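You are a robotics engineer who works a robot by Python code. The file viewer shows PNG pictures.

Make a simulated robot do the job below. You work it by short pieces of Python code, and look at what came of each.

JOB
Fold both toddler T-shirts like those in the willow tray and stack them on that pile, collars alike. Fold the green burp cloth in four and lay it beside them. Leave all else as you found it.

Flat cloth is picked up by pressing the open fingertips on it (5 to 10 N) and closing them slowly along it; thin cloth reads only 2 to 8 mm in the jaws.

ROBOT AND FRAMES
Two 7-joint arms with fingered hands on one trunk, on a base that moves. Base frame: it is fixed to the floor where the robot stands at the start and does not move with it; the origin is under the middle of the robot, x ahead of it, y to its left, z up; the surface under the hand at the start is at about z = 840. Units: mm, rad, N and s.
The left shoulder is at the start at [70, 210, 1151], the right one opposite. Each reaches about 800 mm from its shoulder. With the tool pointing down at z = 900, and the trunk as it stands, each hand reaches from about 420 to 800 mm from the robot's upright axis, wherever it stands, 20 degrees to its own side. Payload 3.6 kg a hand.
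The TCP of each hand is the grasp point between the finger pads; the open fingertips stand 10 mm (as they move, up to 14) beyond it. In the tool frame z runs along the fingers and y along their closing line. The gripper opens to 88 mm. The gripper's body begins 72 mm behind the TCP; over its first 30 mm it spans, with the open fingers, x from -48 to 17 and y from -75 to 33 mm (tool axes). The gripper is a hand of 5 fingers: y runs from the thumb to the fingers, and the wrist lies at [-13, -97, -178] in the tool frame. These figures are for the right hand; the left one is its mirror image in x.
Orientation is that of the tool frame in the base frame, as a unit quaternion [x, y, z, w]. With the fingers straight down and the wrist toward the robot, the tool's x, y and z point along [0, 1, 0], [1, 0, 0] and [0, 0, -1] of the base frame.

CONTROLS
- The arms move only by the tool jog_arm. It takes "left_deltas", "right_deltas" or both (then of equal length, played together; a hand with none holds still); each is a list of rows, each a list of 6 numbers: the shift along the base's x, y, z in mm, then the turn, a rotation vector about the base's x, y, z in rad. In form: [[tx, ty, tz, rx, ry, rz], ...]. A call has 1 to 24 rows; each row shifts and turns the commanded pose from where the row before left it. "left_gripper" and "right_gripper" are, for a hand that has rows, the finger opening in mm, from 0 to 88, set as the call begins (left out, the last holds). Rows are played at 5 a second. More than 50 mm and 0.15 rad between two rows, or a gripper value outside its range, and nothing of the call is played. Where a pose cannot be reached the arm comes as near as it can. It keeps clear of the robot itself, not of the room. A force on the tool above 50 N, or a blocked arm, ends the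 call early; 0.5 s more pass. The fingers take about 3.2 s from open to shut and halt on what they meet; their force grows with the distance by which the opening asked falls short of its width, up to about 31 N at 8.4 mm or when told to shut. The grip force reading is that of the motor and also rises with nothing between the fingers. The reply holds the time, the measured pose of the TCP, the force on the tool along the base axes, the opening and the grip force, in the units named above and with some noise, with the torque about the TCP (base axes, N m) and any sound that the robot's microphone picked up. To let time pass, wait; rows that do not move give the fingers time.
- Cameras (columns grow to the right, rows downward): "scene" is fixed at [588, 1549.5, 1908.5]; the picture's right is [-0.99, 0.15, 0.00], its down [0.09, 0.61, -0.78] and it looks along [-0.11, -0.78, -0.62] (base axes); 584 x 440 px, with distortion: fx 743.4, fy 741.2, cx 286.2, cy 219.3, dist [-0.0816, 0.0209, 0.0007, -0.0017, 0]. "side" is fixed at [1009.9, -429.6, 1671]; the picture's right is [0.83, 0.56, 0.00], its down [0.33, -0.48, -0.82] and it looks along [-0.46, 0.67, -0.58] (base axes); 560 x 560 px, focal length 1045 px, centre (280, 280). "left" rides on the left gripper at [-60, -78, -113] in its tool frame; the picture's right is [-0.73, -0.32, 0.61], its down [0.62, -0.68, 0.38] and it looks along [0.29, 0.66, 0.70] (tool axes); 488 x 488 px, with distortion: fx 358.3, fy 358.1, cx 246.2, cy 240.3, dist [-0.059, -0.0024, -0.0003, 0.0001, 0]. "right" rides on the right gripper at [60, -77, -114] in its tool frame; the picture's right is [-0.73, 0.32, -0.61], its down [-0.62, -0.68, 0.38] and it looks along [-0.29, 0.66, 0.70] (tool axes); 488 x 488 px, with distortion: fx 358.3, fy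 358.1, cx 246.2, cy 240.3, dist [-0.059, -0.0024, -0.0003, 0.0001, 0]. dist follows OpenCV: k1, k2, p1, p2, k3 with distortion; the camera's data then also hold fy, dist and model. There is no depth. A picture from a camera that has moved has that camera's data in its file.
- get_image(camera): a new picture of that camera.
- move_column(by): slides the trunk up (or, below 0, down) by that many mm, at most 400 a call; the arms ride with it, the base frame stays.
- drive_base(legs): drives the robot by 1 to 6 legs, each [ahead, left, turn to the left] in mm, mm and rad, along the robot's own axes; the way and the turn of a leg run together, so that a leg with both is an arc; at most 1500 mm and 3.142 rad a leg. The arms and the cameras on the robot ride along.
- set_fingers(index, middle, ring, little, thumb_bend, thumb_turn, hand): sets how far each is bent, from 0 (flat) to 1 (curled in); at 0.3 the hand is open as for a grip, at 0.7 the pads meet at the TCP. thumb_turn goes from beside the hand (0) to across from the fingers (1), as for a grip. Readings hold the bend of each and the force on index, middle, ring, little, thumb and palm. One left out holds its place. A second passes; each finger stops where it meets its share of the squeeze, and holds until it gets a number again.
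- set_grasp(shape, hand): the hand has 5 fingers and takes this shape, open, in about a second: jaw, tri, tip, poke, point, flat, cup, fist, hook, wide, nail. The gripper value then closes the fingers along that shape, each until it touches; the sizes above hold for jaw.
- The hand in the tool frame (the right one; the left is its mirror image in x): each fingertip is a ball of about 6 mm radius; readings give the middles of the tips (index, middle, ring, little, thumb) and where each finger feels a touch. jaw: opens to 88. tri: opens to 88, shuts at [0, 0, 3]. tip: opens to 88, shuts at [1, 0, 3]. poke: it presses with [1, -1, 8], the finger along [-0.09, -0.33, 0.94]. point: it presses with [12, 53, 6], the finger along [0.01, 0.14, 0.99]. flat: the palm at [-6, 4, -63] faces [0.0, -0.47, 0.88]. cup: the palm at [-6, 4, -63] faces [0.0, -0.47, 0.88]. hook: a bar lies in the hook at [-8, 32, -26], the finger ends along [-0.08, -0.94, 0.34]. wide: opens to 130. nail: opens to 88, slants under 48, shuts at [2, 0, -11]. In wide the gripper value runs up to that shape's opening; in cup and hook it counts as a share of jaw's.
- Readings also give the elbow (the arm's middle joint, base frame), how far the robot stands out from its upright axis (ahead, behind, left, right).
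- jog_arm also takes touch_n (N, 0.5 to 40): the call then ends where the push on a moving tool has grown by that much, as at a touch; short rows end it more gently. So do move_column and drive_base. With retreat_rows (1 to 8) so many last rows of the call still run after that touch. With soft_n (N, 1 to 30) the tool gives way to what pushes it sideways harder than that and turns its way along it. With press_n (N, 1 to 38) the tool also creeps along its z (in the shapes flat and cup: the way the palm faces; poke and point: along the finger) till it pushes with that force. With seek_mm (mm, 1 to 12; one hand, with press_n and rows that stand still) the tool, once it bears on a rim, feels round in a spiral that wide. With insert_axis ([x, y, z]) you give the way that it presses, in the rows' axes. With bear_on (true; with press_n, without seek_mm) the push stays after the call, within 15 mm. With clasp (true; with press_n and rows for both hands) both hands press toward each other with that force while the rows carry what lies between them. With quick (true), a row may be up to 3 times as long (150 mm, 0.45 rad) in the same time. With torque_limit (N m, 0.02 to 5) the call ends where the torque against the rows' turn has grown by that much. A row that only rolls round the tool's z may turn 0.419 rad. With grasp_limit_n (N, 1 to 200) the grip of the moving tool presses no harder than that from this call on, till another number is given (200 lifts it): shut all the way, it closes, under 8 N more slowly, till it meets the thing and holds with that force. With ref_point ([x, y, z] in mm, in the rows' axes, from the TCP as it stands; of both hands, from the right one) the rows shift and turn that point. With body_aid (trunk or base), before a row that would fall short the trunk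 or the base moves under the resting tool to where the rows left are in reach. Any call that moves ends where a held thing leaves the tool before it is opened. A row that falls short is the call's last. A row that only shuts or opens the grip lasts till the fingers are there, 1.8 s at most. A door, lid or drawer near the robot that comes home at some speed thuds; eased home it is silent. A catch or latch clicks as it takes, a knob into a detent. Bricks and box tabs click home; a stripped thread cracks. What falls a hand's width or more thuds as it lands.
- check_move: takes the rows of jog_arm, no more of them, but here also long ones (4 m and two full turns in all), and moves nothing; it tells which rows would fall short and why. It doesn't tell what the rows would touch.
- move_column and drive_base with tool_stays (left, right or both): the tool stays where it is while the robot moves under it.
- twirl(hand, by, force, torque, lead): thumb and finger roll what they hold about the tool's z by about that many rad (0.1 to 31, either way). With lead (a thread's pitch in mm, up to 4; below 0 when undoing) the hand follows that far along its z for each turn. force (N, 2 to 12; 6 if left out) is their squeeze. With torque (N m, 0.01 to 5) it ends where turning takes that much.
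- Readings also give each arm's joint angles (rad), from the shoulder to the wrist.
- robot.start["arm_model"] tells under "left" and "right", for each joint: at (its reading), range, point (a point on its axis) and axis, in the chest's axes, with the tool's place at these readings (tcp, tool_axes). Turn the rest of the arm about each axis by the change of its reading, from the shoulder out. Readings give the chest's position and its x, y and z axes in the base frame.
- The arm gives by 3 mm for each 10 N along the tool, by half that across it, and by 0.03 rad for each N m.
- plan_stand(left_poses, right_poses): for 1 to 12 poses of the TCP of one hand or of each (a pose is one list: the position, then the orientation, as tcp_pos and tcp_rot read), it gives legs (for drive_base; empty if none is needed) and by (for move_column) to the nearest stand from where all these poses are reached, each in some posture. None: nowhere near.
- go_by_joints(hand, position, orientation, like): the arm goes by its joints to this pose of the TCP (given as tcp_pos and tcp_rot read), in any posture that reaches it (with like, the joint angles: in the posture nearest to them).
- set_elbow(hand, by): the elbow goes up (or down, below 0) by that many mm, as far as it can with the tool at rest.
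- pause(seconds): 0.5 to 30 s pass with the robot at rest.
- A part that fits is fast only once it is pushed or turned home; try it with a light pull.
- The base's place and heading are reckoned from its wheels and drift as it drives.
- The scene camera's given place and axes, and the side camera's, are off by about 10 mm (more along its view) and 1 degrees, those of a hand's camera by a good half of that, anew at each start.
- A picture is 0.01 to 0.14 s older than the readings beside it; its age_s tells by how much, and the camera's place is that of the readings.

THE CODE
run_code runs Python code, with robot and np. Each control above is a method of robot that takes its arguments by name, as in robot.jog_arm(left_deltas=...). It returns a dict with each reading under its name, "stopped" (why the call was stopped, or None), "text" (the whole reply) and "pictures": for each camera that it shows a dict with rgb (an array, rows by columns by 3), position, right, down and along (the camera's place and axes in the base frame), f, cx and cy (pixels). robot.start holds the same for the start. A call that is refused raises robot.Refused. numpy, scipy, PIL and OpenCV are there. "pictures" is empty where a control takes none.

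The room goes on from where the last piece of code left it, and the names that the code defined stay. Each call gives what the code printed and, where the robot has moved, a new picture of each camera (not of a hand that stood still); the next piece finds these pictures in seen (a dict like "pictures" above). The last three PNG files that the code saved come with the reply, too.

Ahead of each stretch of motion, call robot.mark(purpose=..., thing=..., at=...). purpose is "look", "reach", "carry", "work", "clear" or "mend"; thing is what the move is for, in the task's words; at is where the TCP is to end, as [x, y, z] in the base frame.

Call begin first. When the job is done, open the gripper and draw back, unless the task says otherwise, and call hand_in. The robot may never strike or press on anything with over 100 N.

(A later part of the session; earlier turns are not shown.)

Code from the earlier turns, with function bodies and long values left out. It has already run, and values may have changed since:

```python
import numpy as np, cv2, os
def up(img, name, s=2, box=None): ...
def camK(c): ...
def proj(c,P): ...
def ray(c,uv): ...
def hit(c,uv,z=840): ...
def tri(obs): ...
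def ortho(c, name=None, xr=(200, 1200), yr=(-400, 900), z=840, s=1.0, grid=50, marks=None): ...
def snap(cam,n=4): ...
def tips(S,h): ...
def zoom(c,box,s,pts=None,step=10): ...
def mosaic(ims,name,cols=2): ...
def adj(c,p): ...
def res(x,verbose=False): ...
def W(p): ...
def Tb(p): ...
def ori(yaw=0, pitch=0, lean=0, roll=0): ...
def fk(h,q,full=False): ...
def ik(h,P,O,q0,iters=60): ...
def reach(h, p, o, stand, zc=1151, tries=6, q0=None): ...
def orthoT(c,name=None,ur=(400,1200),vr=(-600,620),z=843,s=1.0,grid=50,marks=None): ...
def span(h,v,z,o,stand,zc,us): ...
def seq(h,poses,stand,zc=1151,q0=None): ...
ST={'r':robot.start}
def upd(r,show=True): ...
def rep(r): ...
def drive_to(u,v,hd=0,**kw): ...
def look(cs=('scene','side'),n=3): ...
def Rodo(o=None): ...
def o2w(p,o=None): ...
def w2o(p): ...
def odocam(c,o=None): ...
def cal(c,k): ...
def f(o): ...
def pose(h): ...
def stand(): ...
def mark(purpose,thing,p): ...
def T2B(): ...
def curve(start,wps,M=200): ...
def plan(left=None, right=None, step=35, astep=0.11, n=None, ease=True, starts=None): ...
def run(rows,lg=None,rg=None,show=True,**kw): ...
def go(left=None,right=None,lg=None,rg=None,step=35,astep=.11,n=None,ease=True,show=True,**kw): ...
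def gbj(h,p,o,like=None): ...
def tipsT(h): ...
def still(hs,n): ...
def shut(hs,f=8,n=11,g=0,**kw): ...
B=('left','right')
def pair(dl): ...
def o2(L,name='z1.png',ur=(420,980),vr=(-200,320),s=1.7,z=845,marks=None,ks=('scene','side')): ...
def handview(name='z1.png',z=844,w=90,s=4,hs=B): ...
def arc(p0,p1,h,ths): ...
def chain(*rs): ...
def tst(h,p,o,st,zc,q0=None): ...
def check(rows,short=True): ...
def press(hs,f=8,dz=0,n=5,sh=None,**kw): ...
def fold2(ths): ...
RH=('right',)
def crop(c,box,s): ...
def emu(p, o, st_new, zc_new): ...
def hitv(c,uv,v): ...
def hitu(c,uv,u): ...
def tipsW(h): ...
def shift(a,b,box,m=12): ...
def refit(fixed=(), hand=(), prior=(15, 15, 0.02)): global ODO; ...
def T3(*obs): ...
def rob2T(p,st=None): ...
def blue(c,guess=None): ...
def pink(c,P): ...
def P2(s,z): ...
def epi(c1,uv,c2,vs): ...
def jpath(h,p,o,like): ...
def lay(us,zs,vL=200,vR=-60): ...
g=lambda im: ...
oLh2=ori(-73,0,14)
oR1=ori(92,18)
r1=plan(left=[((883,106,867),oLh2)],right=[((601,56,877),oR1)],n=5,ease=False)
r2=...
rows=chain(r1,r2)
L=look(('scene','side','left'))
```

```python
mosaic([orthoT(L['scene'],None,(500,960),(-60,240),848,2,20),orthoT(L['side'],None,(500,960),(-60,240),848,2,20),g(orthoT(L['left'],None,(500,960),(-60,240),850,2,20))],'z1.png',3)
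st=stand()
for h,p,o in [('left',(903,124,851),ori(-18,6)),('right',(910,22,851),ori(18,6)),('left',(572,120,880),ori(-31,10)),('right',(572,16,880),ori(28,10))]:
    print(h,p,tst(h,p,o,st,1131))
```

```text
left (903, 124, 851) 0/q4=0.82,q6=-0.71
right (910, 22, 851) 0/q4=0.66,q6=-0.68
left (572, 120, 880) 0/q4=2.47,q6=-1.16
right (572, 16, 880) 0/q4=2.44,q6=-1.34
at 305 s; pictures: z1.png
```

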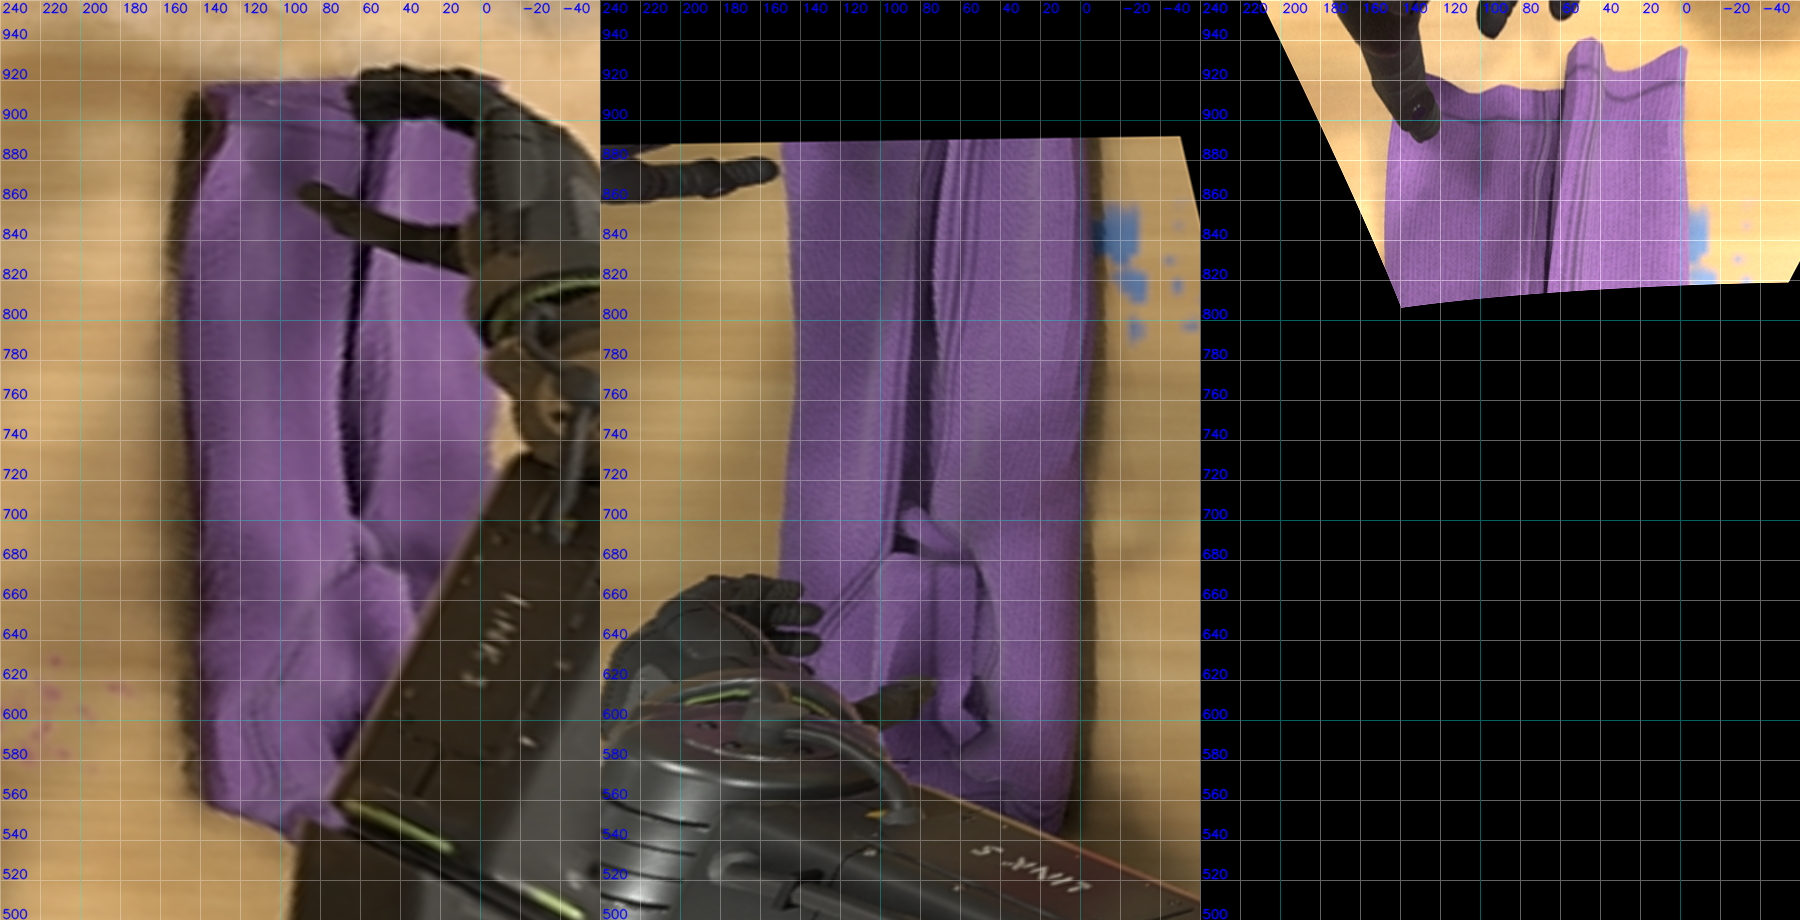

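```python
for pt in (0,2,4):
    print(pt,tst('left',(906,122,851),ori(-18,pt),st,1131),tst('right',(912,24,851),ori(18,pt),st,1131),tst('right',(912,24,851),ori(12,pt),st,1131))
oLc=ori(-20,1); oRc=ori(15,2)
rows=plan(left=[((894,122,892),ori(-30,0,2)),((906,122,876),oLc)],right=[((820,8,925),ori(35,6)),((912,24,876),oRc)],step=38)
check(rows)
```

```text
0 0/q4=0.56,q6=-0.80 2/q4=0.19,q6=-0.76 1/q4=0.26,q6=-0.78
2 0/q4=0.65,q6=-0.77 0/q4=0.42,q6=-0.74 0/q4=0.46,q6=-0.76
4 0/q4=0.72,q6=-0.74 0/q4=0.55,q6=-0.71 1/q4=0.57,q6=-0.75
rows 12 every row is in reach
at 305 s; pictures: scene, side
```

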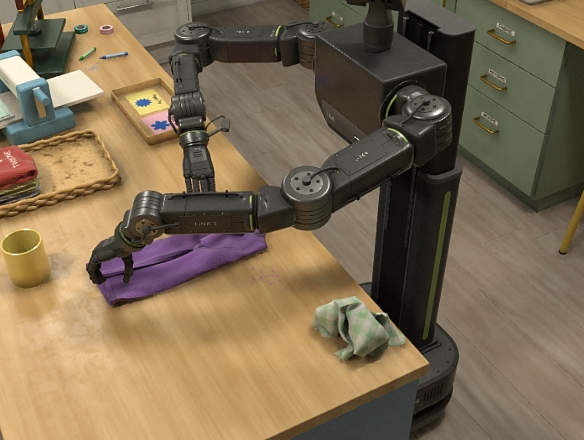

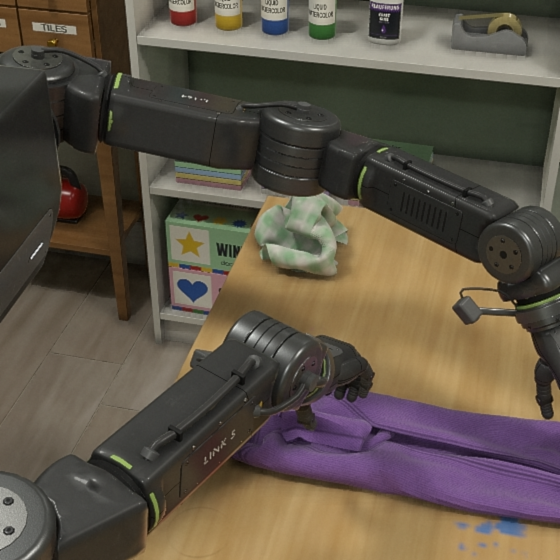

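```python
oLc=ori(-20,1); oRc=ori(15,3)
rows=plan(left=[((894,122,892),ori(-30,0,2)),((906,122,876),oLc)],right=[((820,8,925),ori(35,6)),((912,24,876),oRc)],step=38)
if check(rows):
    mark('reach','purple T-shirt',(912,24,876))
    run(rows,lg=34,rg=34)
    handview('z1.png',z=848,w=90,s=4.5)
```

```text
rows 12 every row is in reach
t 308.5 stopped: None stand [174.6  44.6   0.7] chest z 1131.6
  left [905.6 122.7 875.9] y [ 0.94 -0.35  0.02] z [ 0.02 -0.01 -1.  ] open 32.8 grip 0.0 F [-0.9 -0.2  0.1] ff [0.1, 0.0, 0.0, 0.1, 0.1, 0.1] q [ 1.4   0.22 -1.47  0.76  1.26 -0.83  0.24]
  right [913.4  25.1 875.3] y [0.97 0.25 0.05] z [ 0.05  0.01 -1.  ] open 35.5 grip 0.0 F [0.4 0.1 0.7] ff [0.1, 0.0, 0.0, 0.1, 0.1, 0.0] q [ 1.43  0.04 -1.58  0.6   1.22 -0.8   0.46]
at 309 s; pictures: scene, right, left, side, z1.png
```

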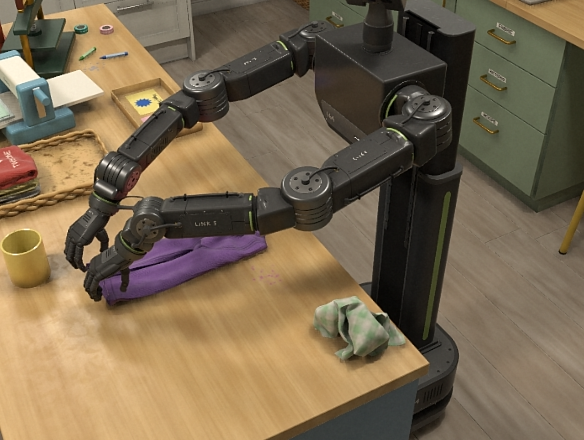

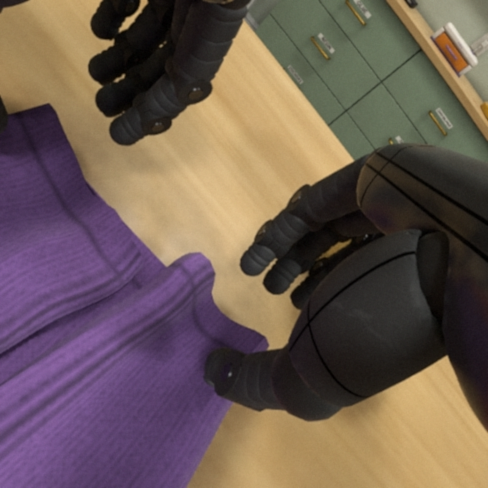

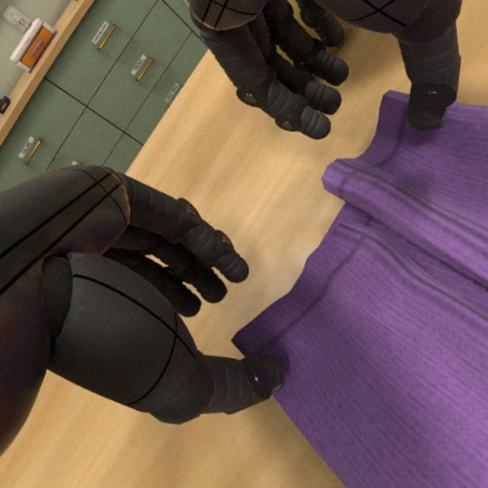

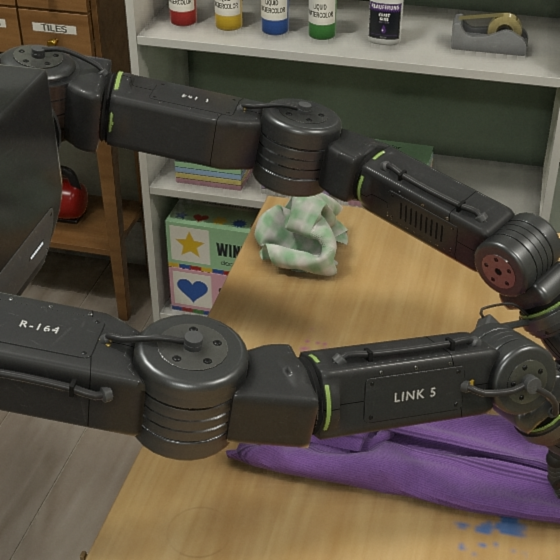

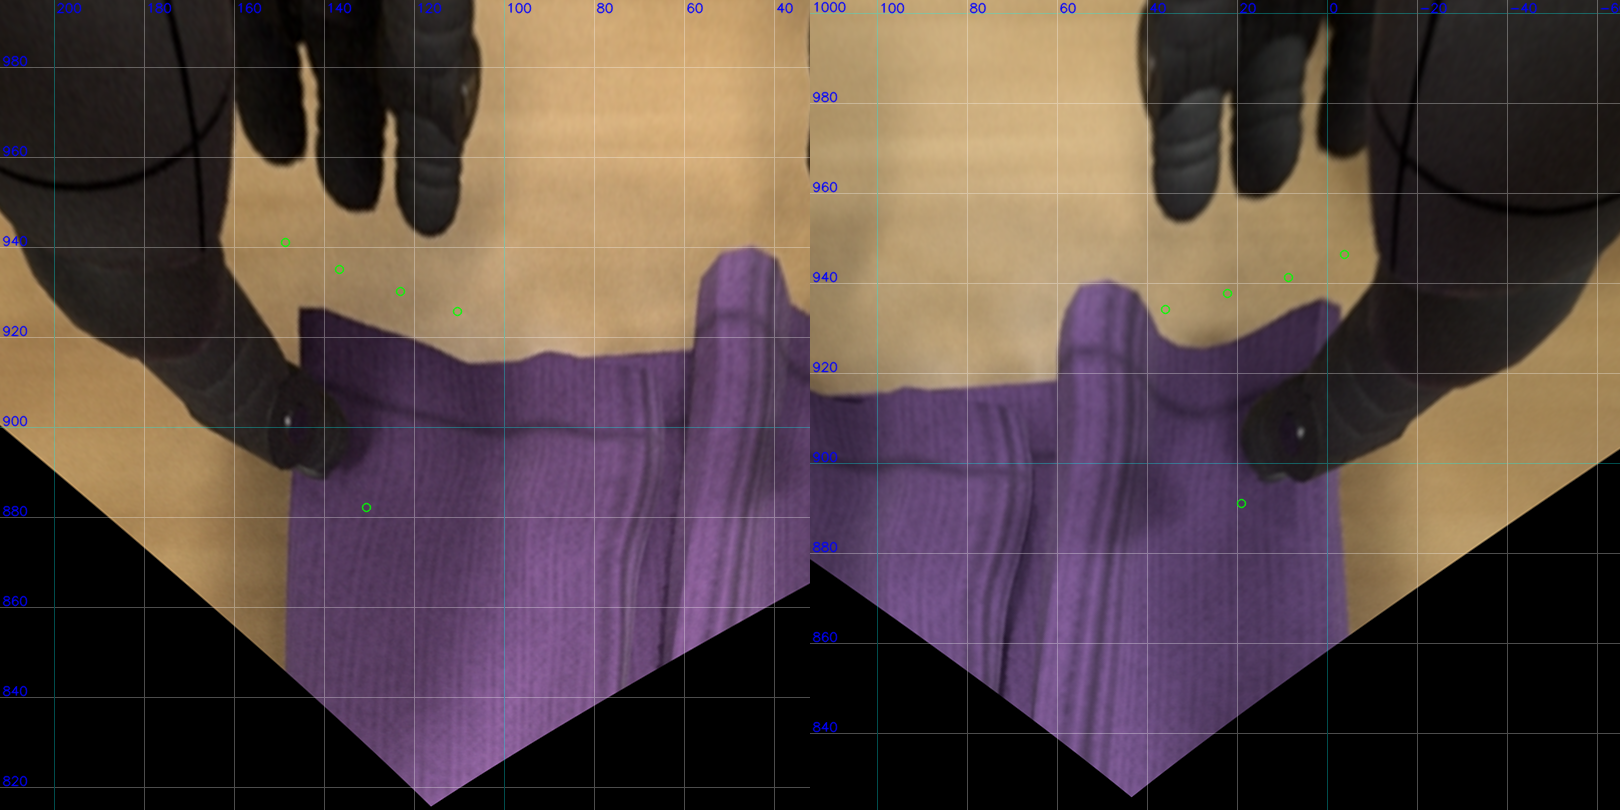

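```python
mark('reach','purple T-shirt',(912,24,851))
r=press(B,7,21,6,sh={'left':(0,0),'right':(-1,-1)})
ok=all(Tb(ST['r'][h+'_ft_force'])[2]>4 for h in B); print(ok)
if ok:
    shut(B,7,7)
L=look(('left','right')); mosaic([g(crop(L['left'],(130,200,370,440),3.333)),g(crop(L['right'],(110,200,350,440),3.333))],'z1.png')
```

```text
t 310.4 stopped: None stand [174.7  44.6   0.7] chest z 1131.6
  left [904.9 122.4 851.2] y [ 0.94 -0.35  0.02] z [ 0.02 -0.01 -1.  ] open 33.9 grip 0.2 F [1.1 0.3 7.2] ff [0.0, 0.0, 0.0, 0.1, 0.0, 0.0] q [ 1.35  0.18 -1.46  0.68  1.26 -0.79  0.19]
  right [911.3  24.5 854. ] y [0.97 0.25 0.05] z [ 0.04  0.01 -1.  ] open 33.5 grip 0.1 F [0.5 1.4 9.6] ff [0.1, 0.1, 0.1, 0.0, 0.0, 0.1] q [ 1.39  0.   -1.57  0.52  1.22 -0.76  0.41]
True
t 314.0 stopped: None stand [174.6  44.6   0.7] chest z 1131.6
  left [904.9 121.8 850.7] y [ 0.94 -0.34  0.02] z [ 0.02 -0.01 -1.  ] open 0.0 grip 30.8 F [-0.6  1.2  7.6] ff [0.0, 0.0, 0.0, 0.0, 0.0, 0.0] q [ 1.35  0.18 -1.46  0.68  1.25 -0.79  0.2 ]
  right [911.3  24.4 853. ] y [0.97 0.25 0.05] z [ 0.05  0.01 -1.  ] open 0.0 grip 31.4 F [-0.8  0.4  6.1] ff [0.1, 0.0, 0.0, 0.0, 0.0, 0.2] q [ 1.39  0.   -1.57  0.53  1.21 -0.76  0.42]
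at 314 s; pictures: scene, right, left, side, z1.png
```

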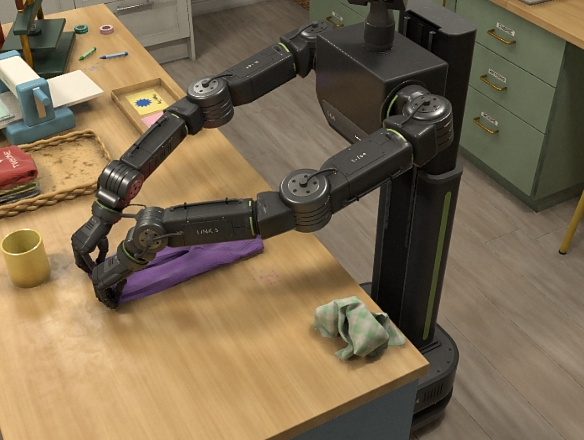

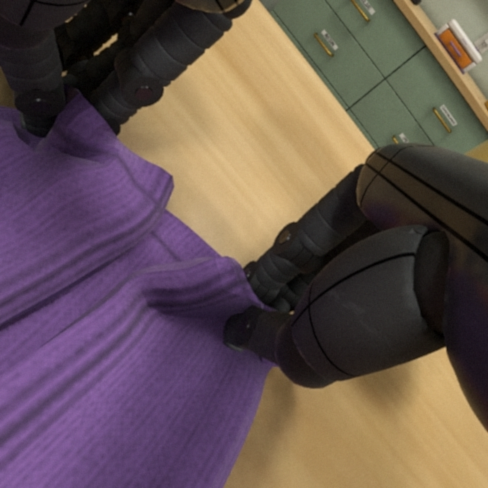

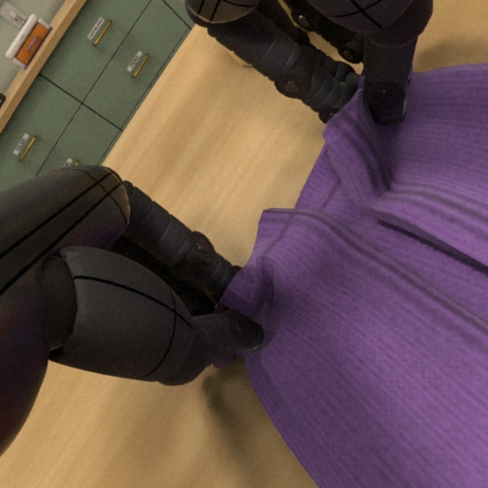

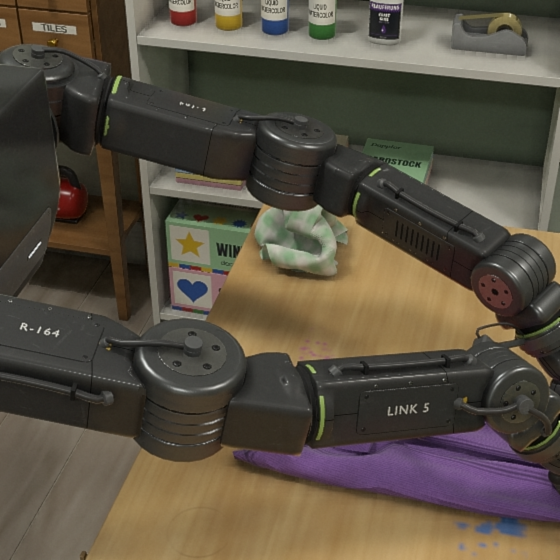

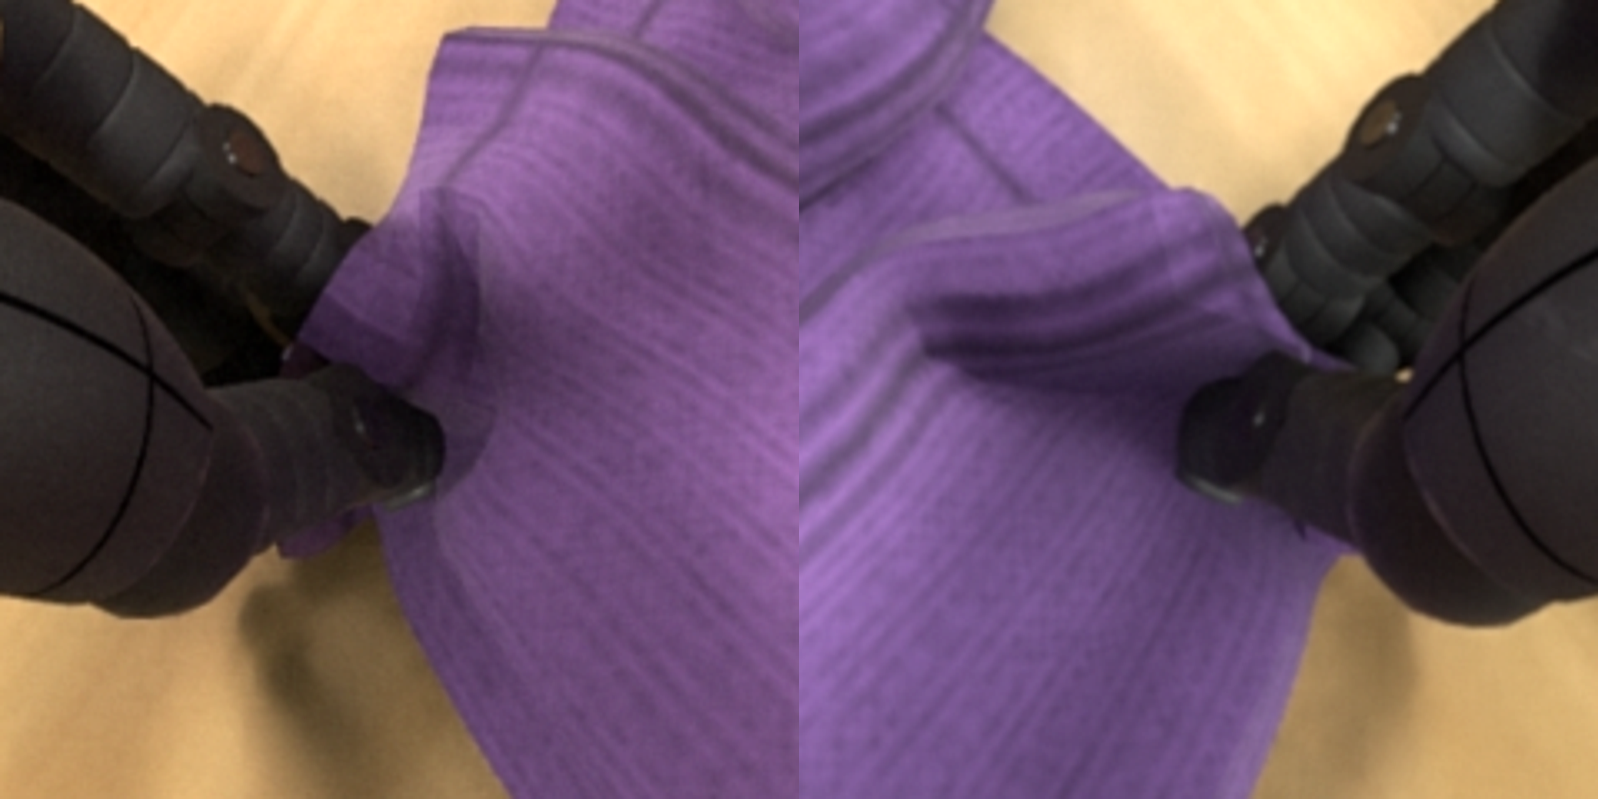

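```python
L=look()
mosaic([orthoT(L['scene'],None,(500,960),(-60,240),846,2,20),orthoT(L['side'],None,(500,960),(-60,240),846,2,20)],'z1.png',2)
ths=[25,55,90,125,150,180]
def halfrows(uend,zend,ths,yl=-31,yr=28,h=135):
    aL=arc((905,122,851),(uend,118,zend),h,ths); aR=arc((911,24,853),(uend,19,zend),h,ths)
    f=lambda t:t/180
    return ([(p,ori(-20+(yl+20)*f(t),1+9*f(t))) for p,t in zip(aL,ths)],[(p,ori(15+(yr-15)*f(t),3+7*f(t))) for p,t in zip(aR,ths)])
wl,wr=halfrows(580,882,ths)
rows=plan(left=wl,right=wr,step=26); check(rows)
```

```text
rows 21 every row is in reach
at 314 s; pictures: scene, side, z1.png
```

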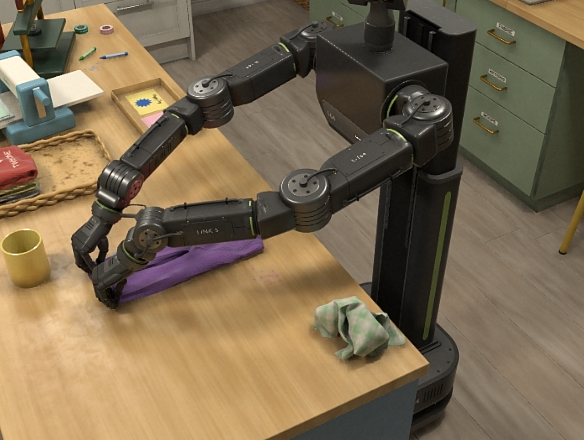

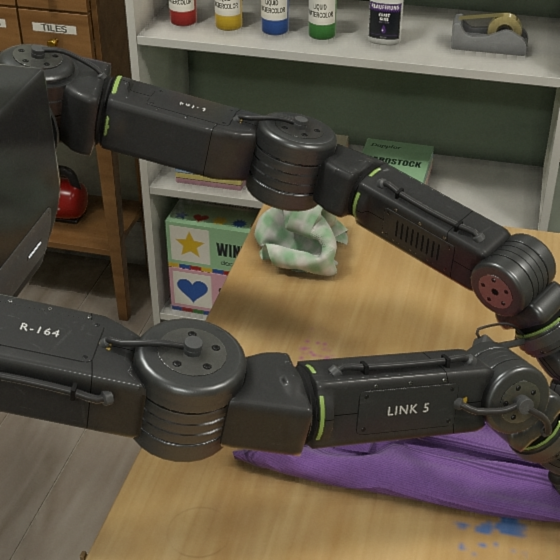

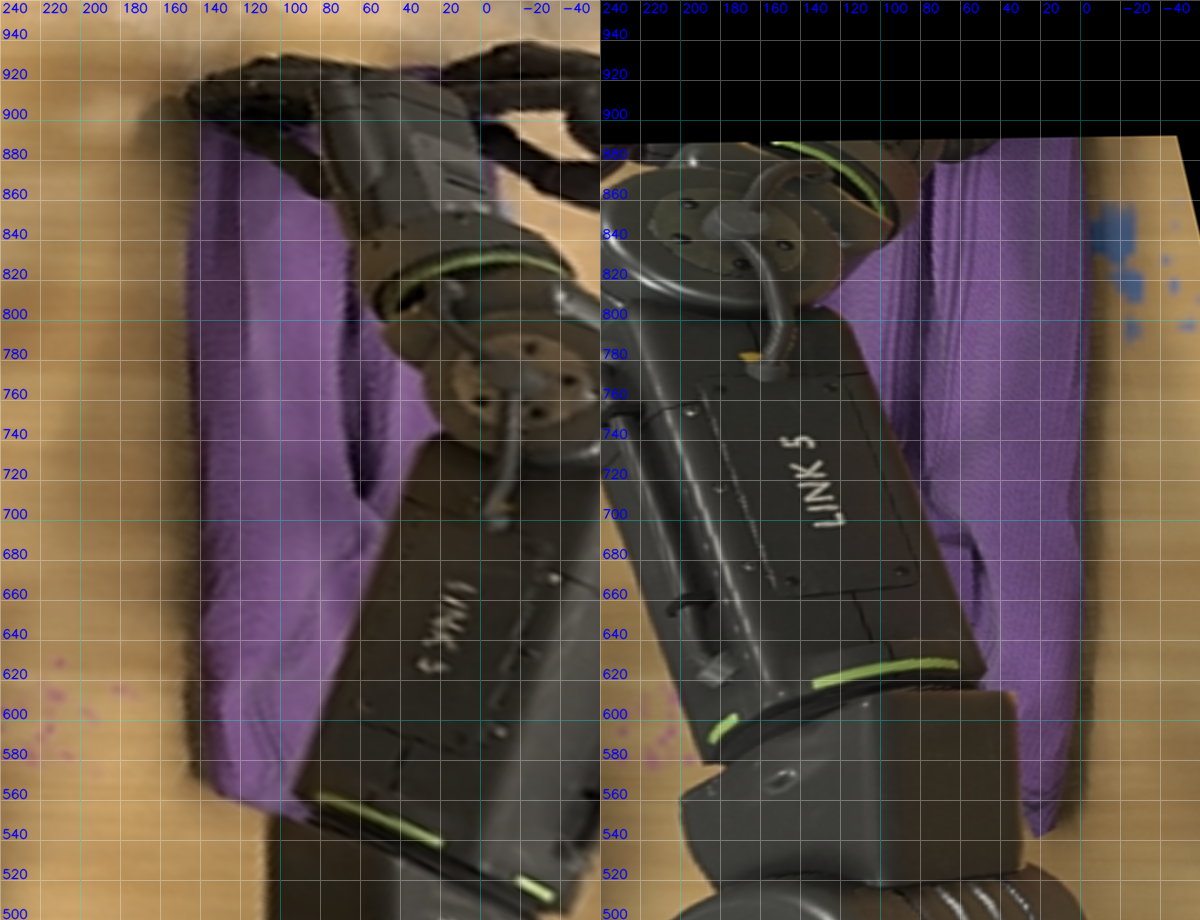

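```python
mark('work','purple T-shirt',(580,19,882))
run(rows)
L=look(('scene','side','left','right'))
mosaic([orthoT(L['scene'],None,(480,800),(-60,240),850,2.4,20),orthoT(L['side'],None,(480,800),(-60,240),850,2.4,20)],'z1.png',2)
handview('z2.png',z=850,w=90,s=4.5)
```

```text
t 319.5 stopped: None stand [174.6  44.6   0.7] chest z 1131.6
  left [580.8 118.4 879.1] y [ 0.84 -0.51  0.17] z [ 0.14 -0.09 -0.99] open 0.0 grip 31.2 F [ 0.  -0.2 -0.1] ff [0.0, 0.1, 0.0, 0.1, 0.0, 0.0] q [ 1.21  0.93 -1.59  2.45  0.46 -1.13  1.16]
  right [580.2  17.6 878.6] y [0.87 0.46 0.17] z [ 0.15  0.08 -0.98] open 0.0 grip 31.2 F [0.4 0.8 1.1] ff [0.0, 0.0, 0.0, 0.0, 0.0, 0.1] q [ 1.5   0.67 -1.9   2.41  0.41 -1.24  1.54]
at 320 s; pictures: scene, right, left, side, z1.png, z2.png
```

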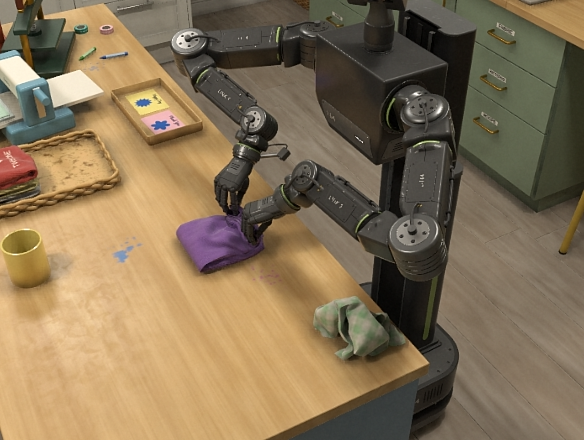

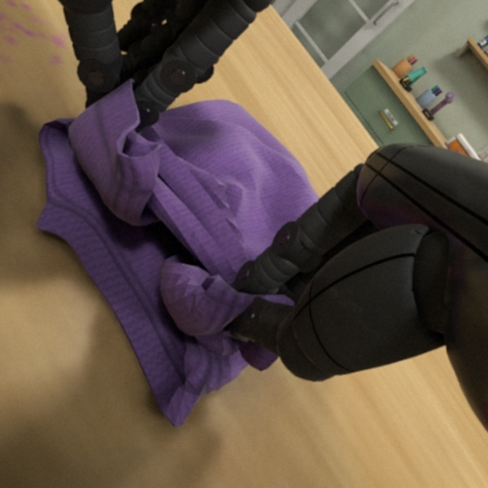

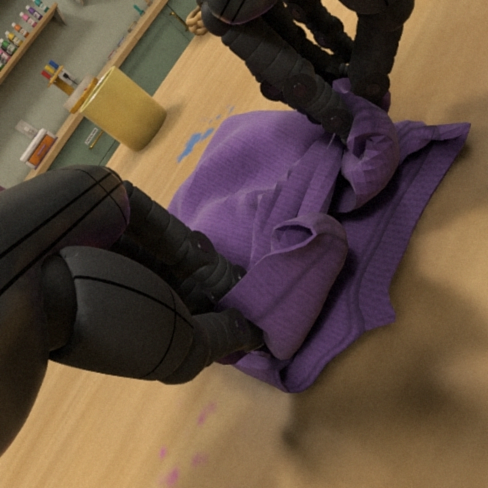

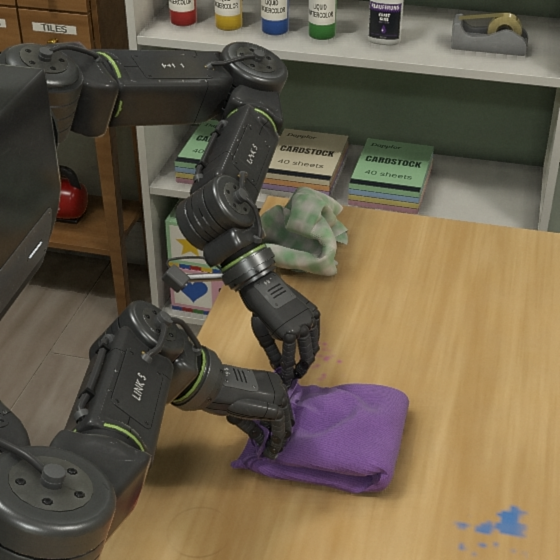

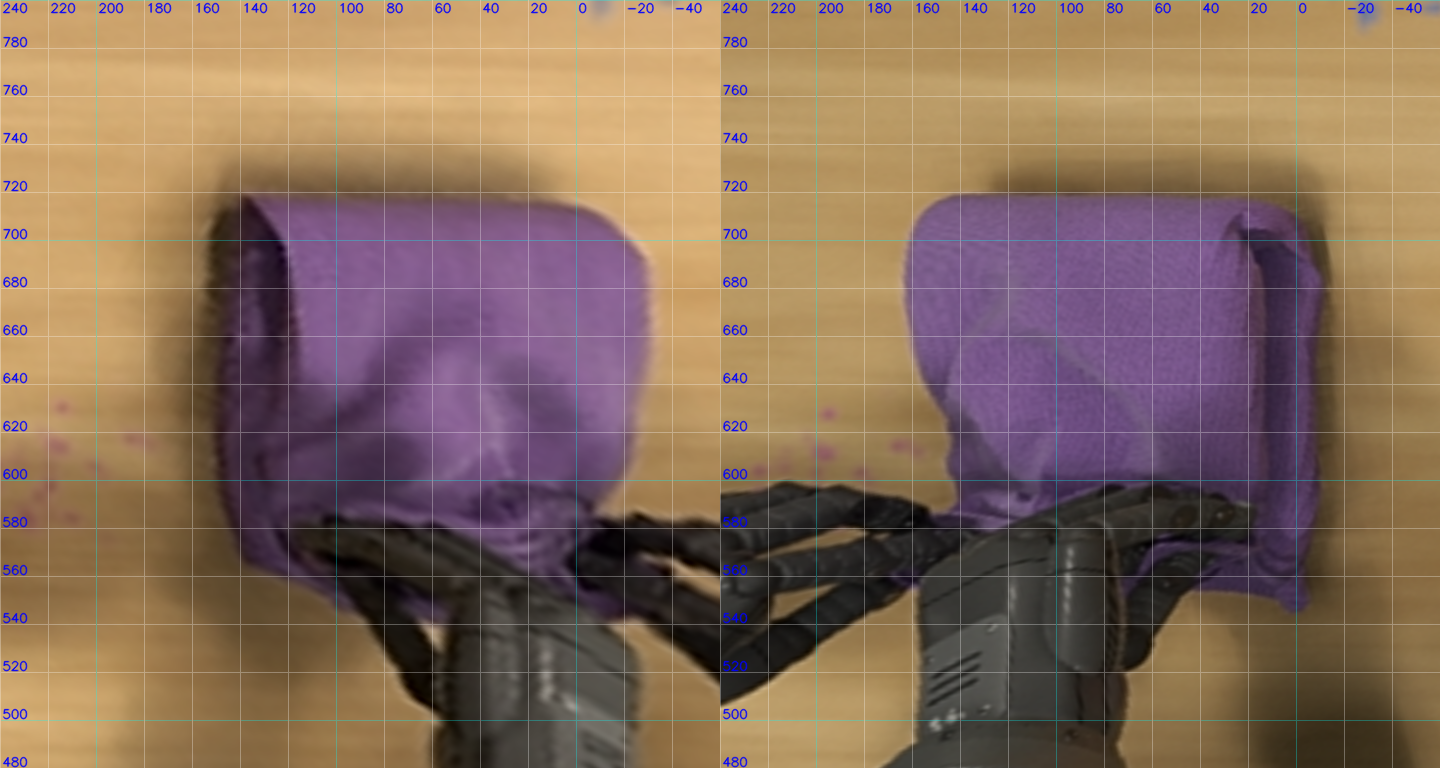

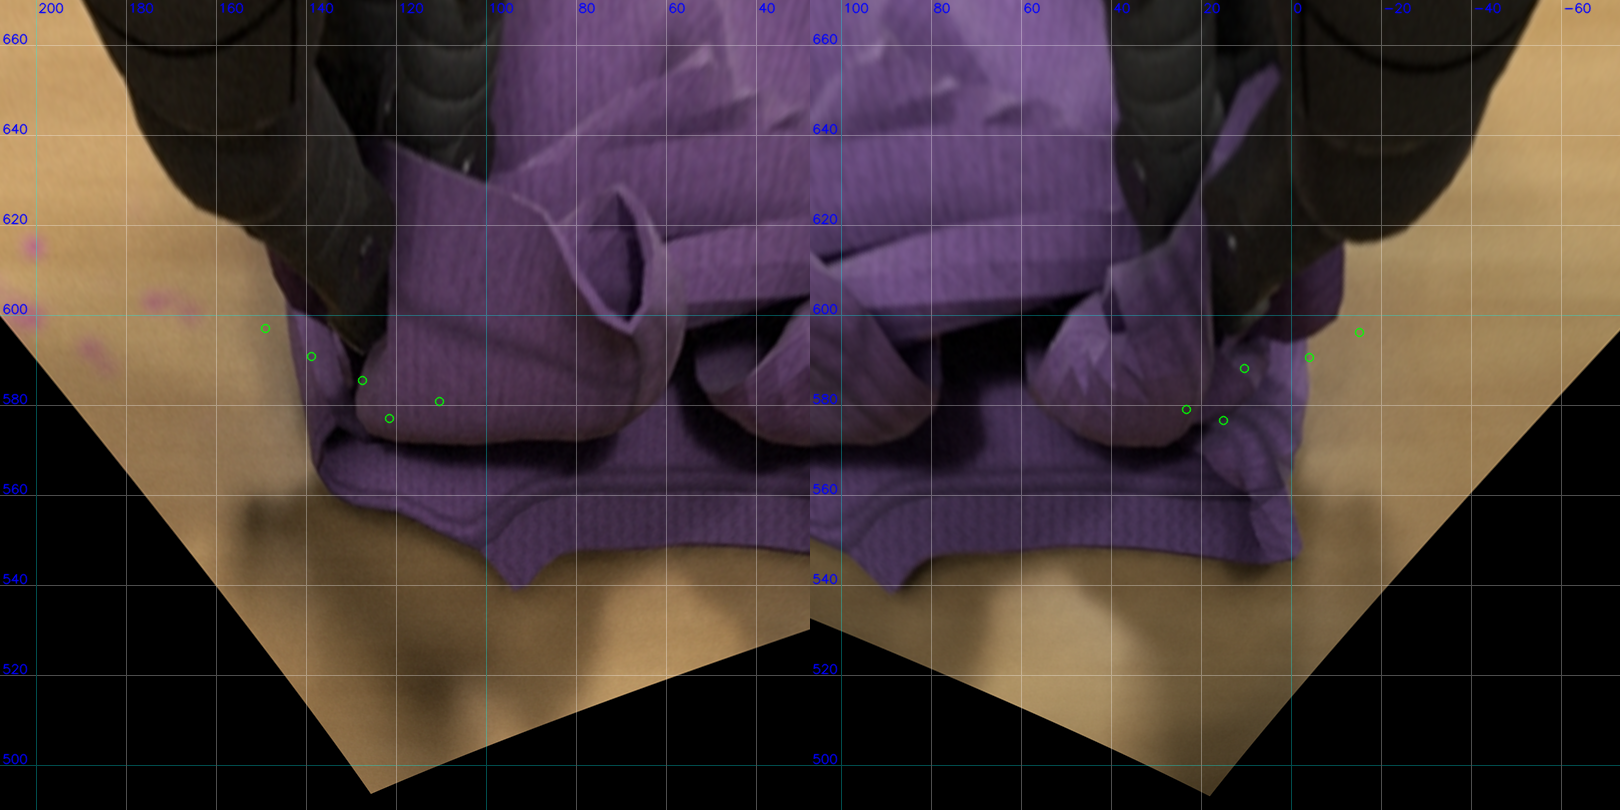

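```python
r1=plan(left=[((567,121,881),ori(-31,5))],right=[((566,15,881),ori(28,5))],n=6,ease=False)
r2=plan(left=[((550,126,890),ori(-31,-2)),((552,140,930),ori(-31,-2))],right=[((549,10,890),ori(28,-2)),((552,0,930),ori(28,-2))],step=16,ease=False,
        starts={'left':(np.array([567,121,881.]),ori(-31,5)),'right':(np.array([566,15,881.]),ori(28,5))})
rows=chain(r1,r2)
check(rows)
```

```text
rows 11 every row is in reach
at 320 s; pictures: scene, side
```

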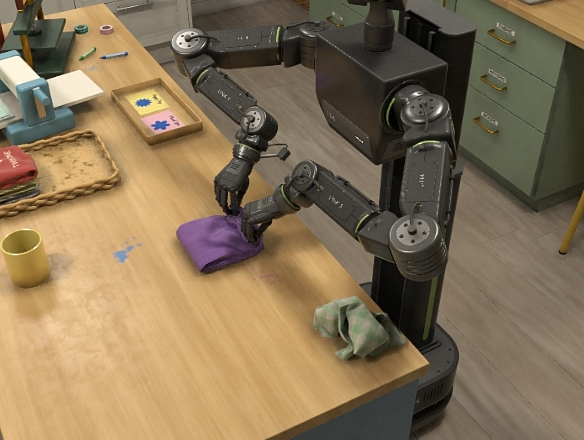

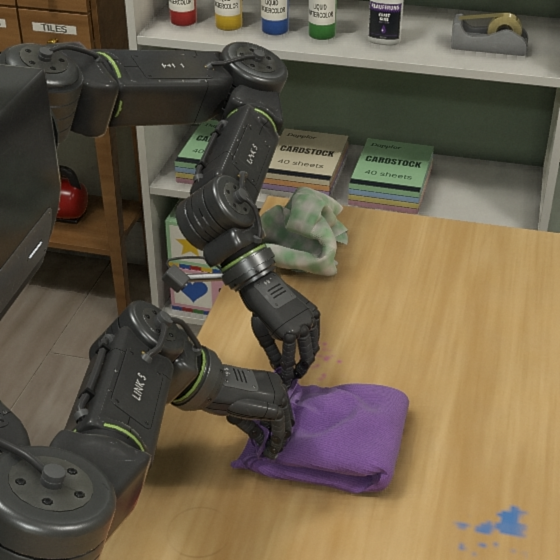

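```python
mark('clear','purple T-shirt',(552,0,930))
run(rows,lg=40,rg=45)
L=look(('scene','side','left','right'))
mosaic([orthoT(L['scene'],None,(480,800),(-60,240),852,2.4,20),orthoT(L['side'],None,(480,800),(-60,240),852,2.4,20)],'z1.png',2)
```

```text
t 322.4 stopped: None stand [174.7  44.6   0.7] chest z 1129.4
  left [552.3 139.5 929.6] y [ 0.86 -0.51 -0.03] z [-0.03  0.01 -1.  ] open 40.6 grip 0.1 F [-0.4 -0.2  0. ] ff [0.0, 0.1, 0.0, 0.1, 0.1, 0.0] q [ 1.52  0.96 -1.6   2.52  0.96 -1.24  1.1 ]
  right [5.520e+02 4.000e-01 9.301e+02] y [ 0.88  0.47 -0.03] z [-0.03 -0.01 -1.  ] open 45.2 grip 0.0 F [0.3 0.6 1.1] ff [0.0, 0.1, 0.0, 0.1, 0.0, 0.0] q [ 1.77  0.68 -1.83  2.46  0.93 -1.24  1.45]
at 322 s; pictures: scene, right, left, side, z1.png
```

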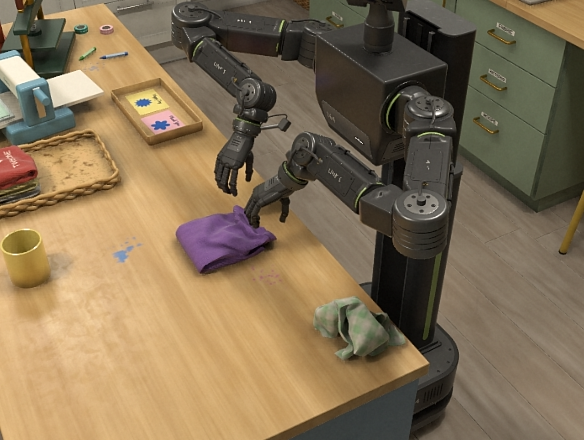

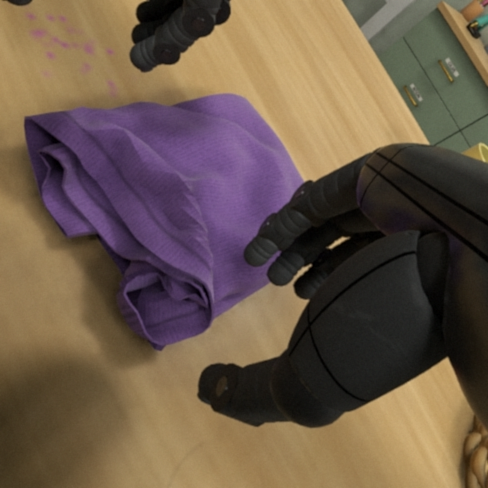

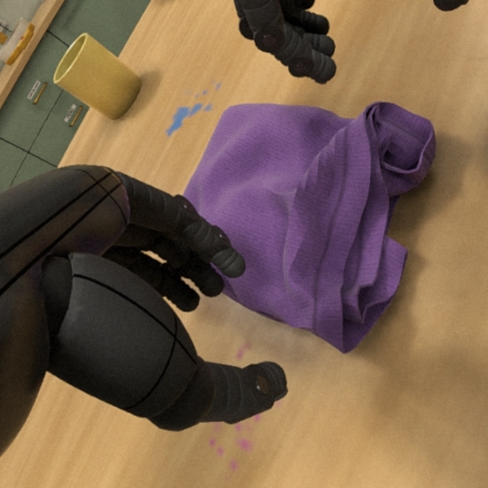

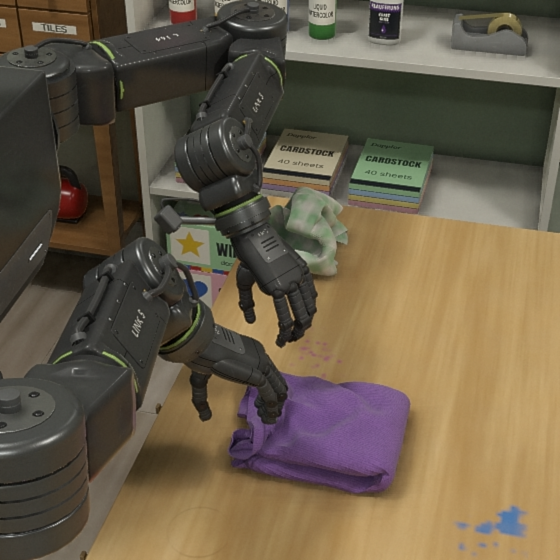

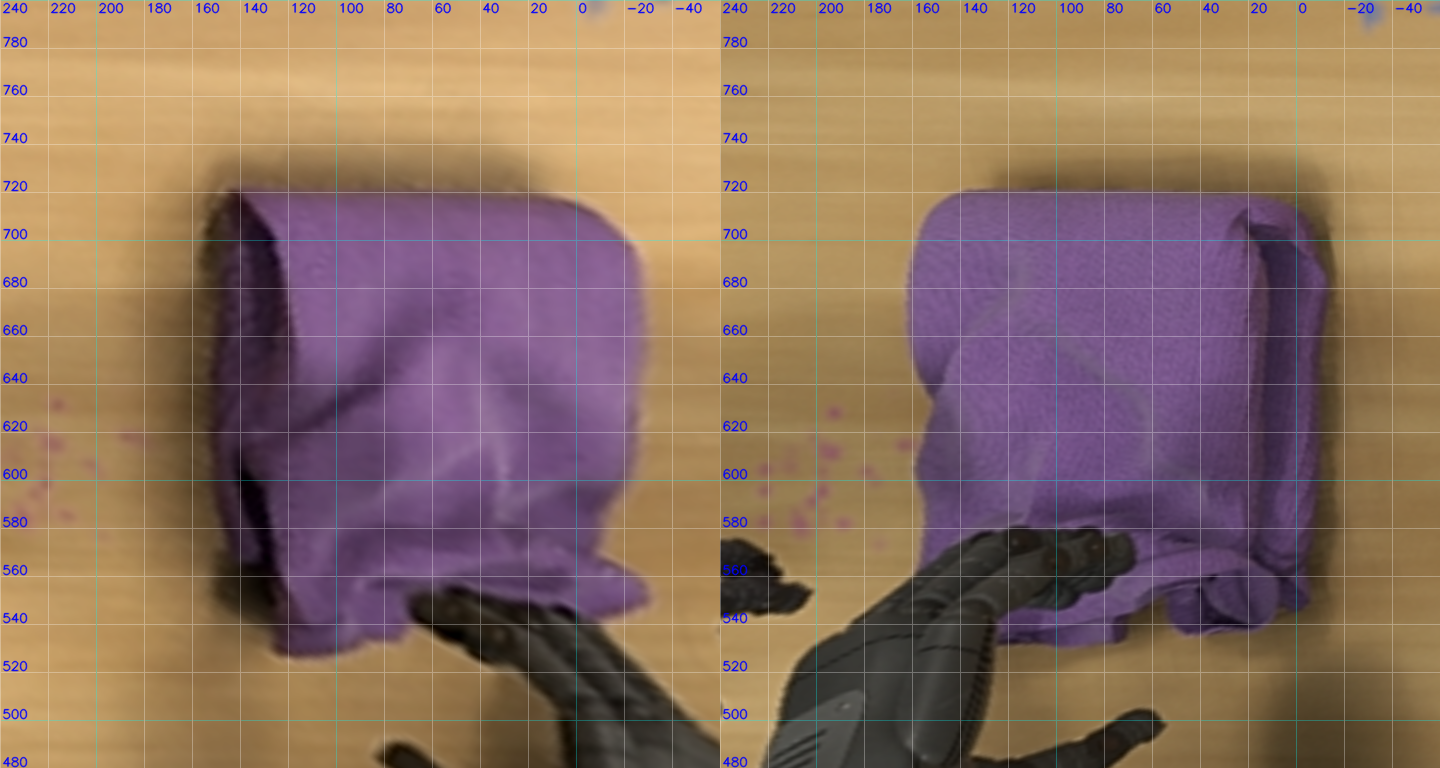

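```python
oP=ori(1,-10)
rows=plan(left=[((585,215,985),ori(-20,0)),((600,260,1030),ori(-5,0))],right=[((650,50,935),ori(10,-6)),((705,75,897),oP)],step=32)
if check(rows):
    mark('reach','purple T-shirt',(705,75,897))
    run(rows)
    L=look(('scene','side','right'))
    handview('z1.png',z=858,w=110,s=4,hs=RH)
    print(tipsT('right').round())
```

```text
rows 9 every row is in reach
t 324.8 stopped: None stand [174.7  44.6   0.7] chest z 1131.1
  left [ 600.4  260.7 1029.5] y [ 1.   -0.08 -0.  ] z [-0. -0. -1.] open 40.6 grip 0.1 F [-0.4 -0.1  0.1] ff [0.0, 0.1, 0.0, 0.0, 0.0, 0.1] q [ 1.87  1.25 -1.58  2.4   1.27 -1.38  1.1 ]
  right [704.8  75.7 897.3] y [ 0.98  0.02 -0.18] z [-0.18 -0.01 -0.98] open 45.2 grip 0.0 F [ 0.6 -0.3  1.1] ff [0.0, 0.0, 0.1, 0.1, 0.0, 0.0] q [ 1.74  0.22 -1.9   1.62  1.23 -1.21  1.5 ]
[[732.  81. 890.]
 [733.  67. 889.]
 [734.  53. 892.]
 [737.  41. 902.]
 [675.  75. 901.]]
at 325 s; pictures: scene, right, left, side, z1.png
```

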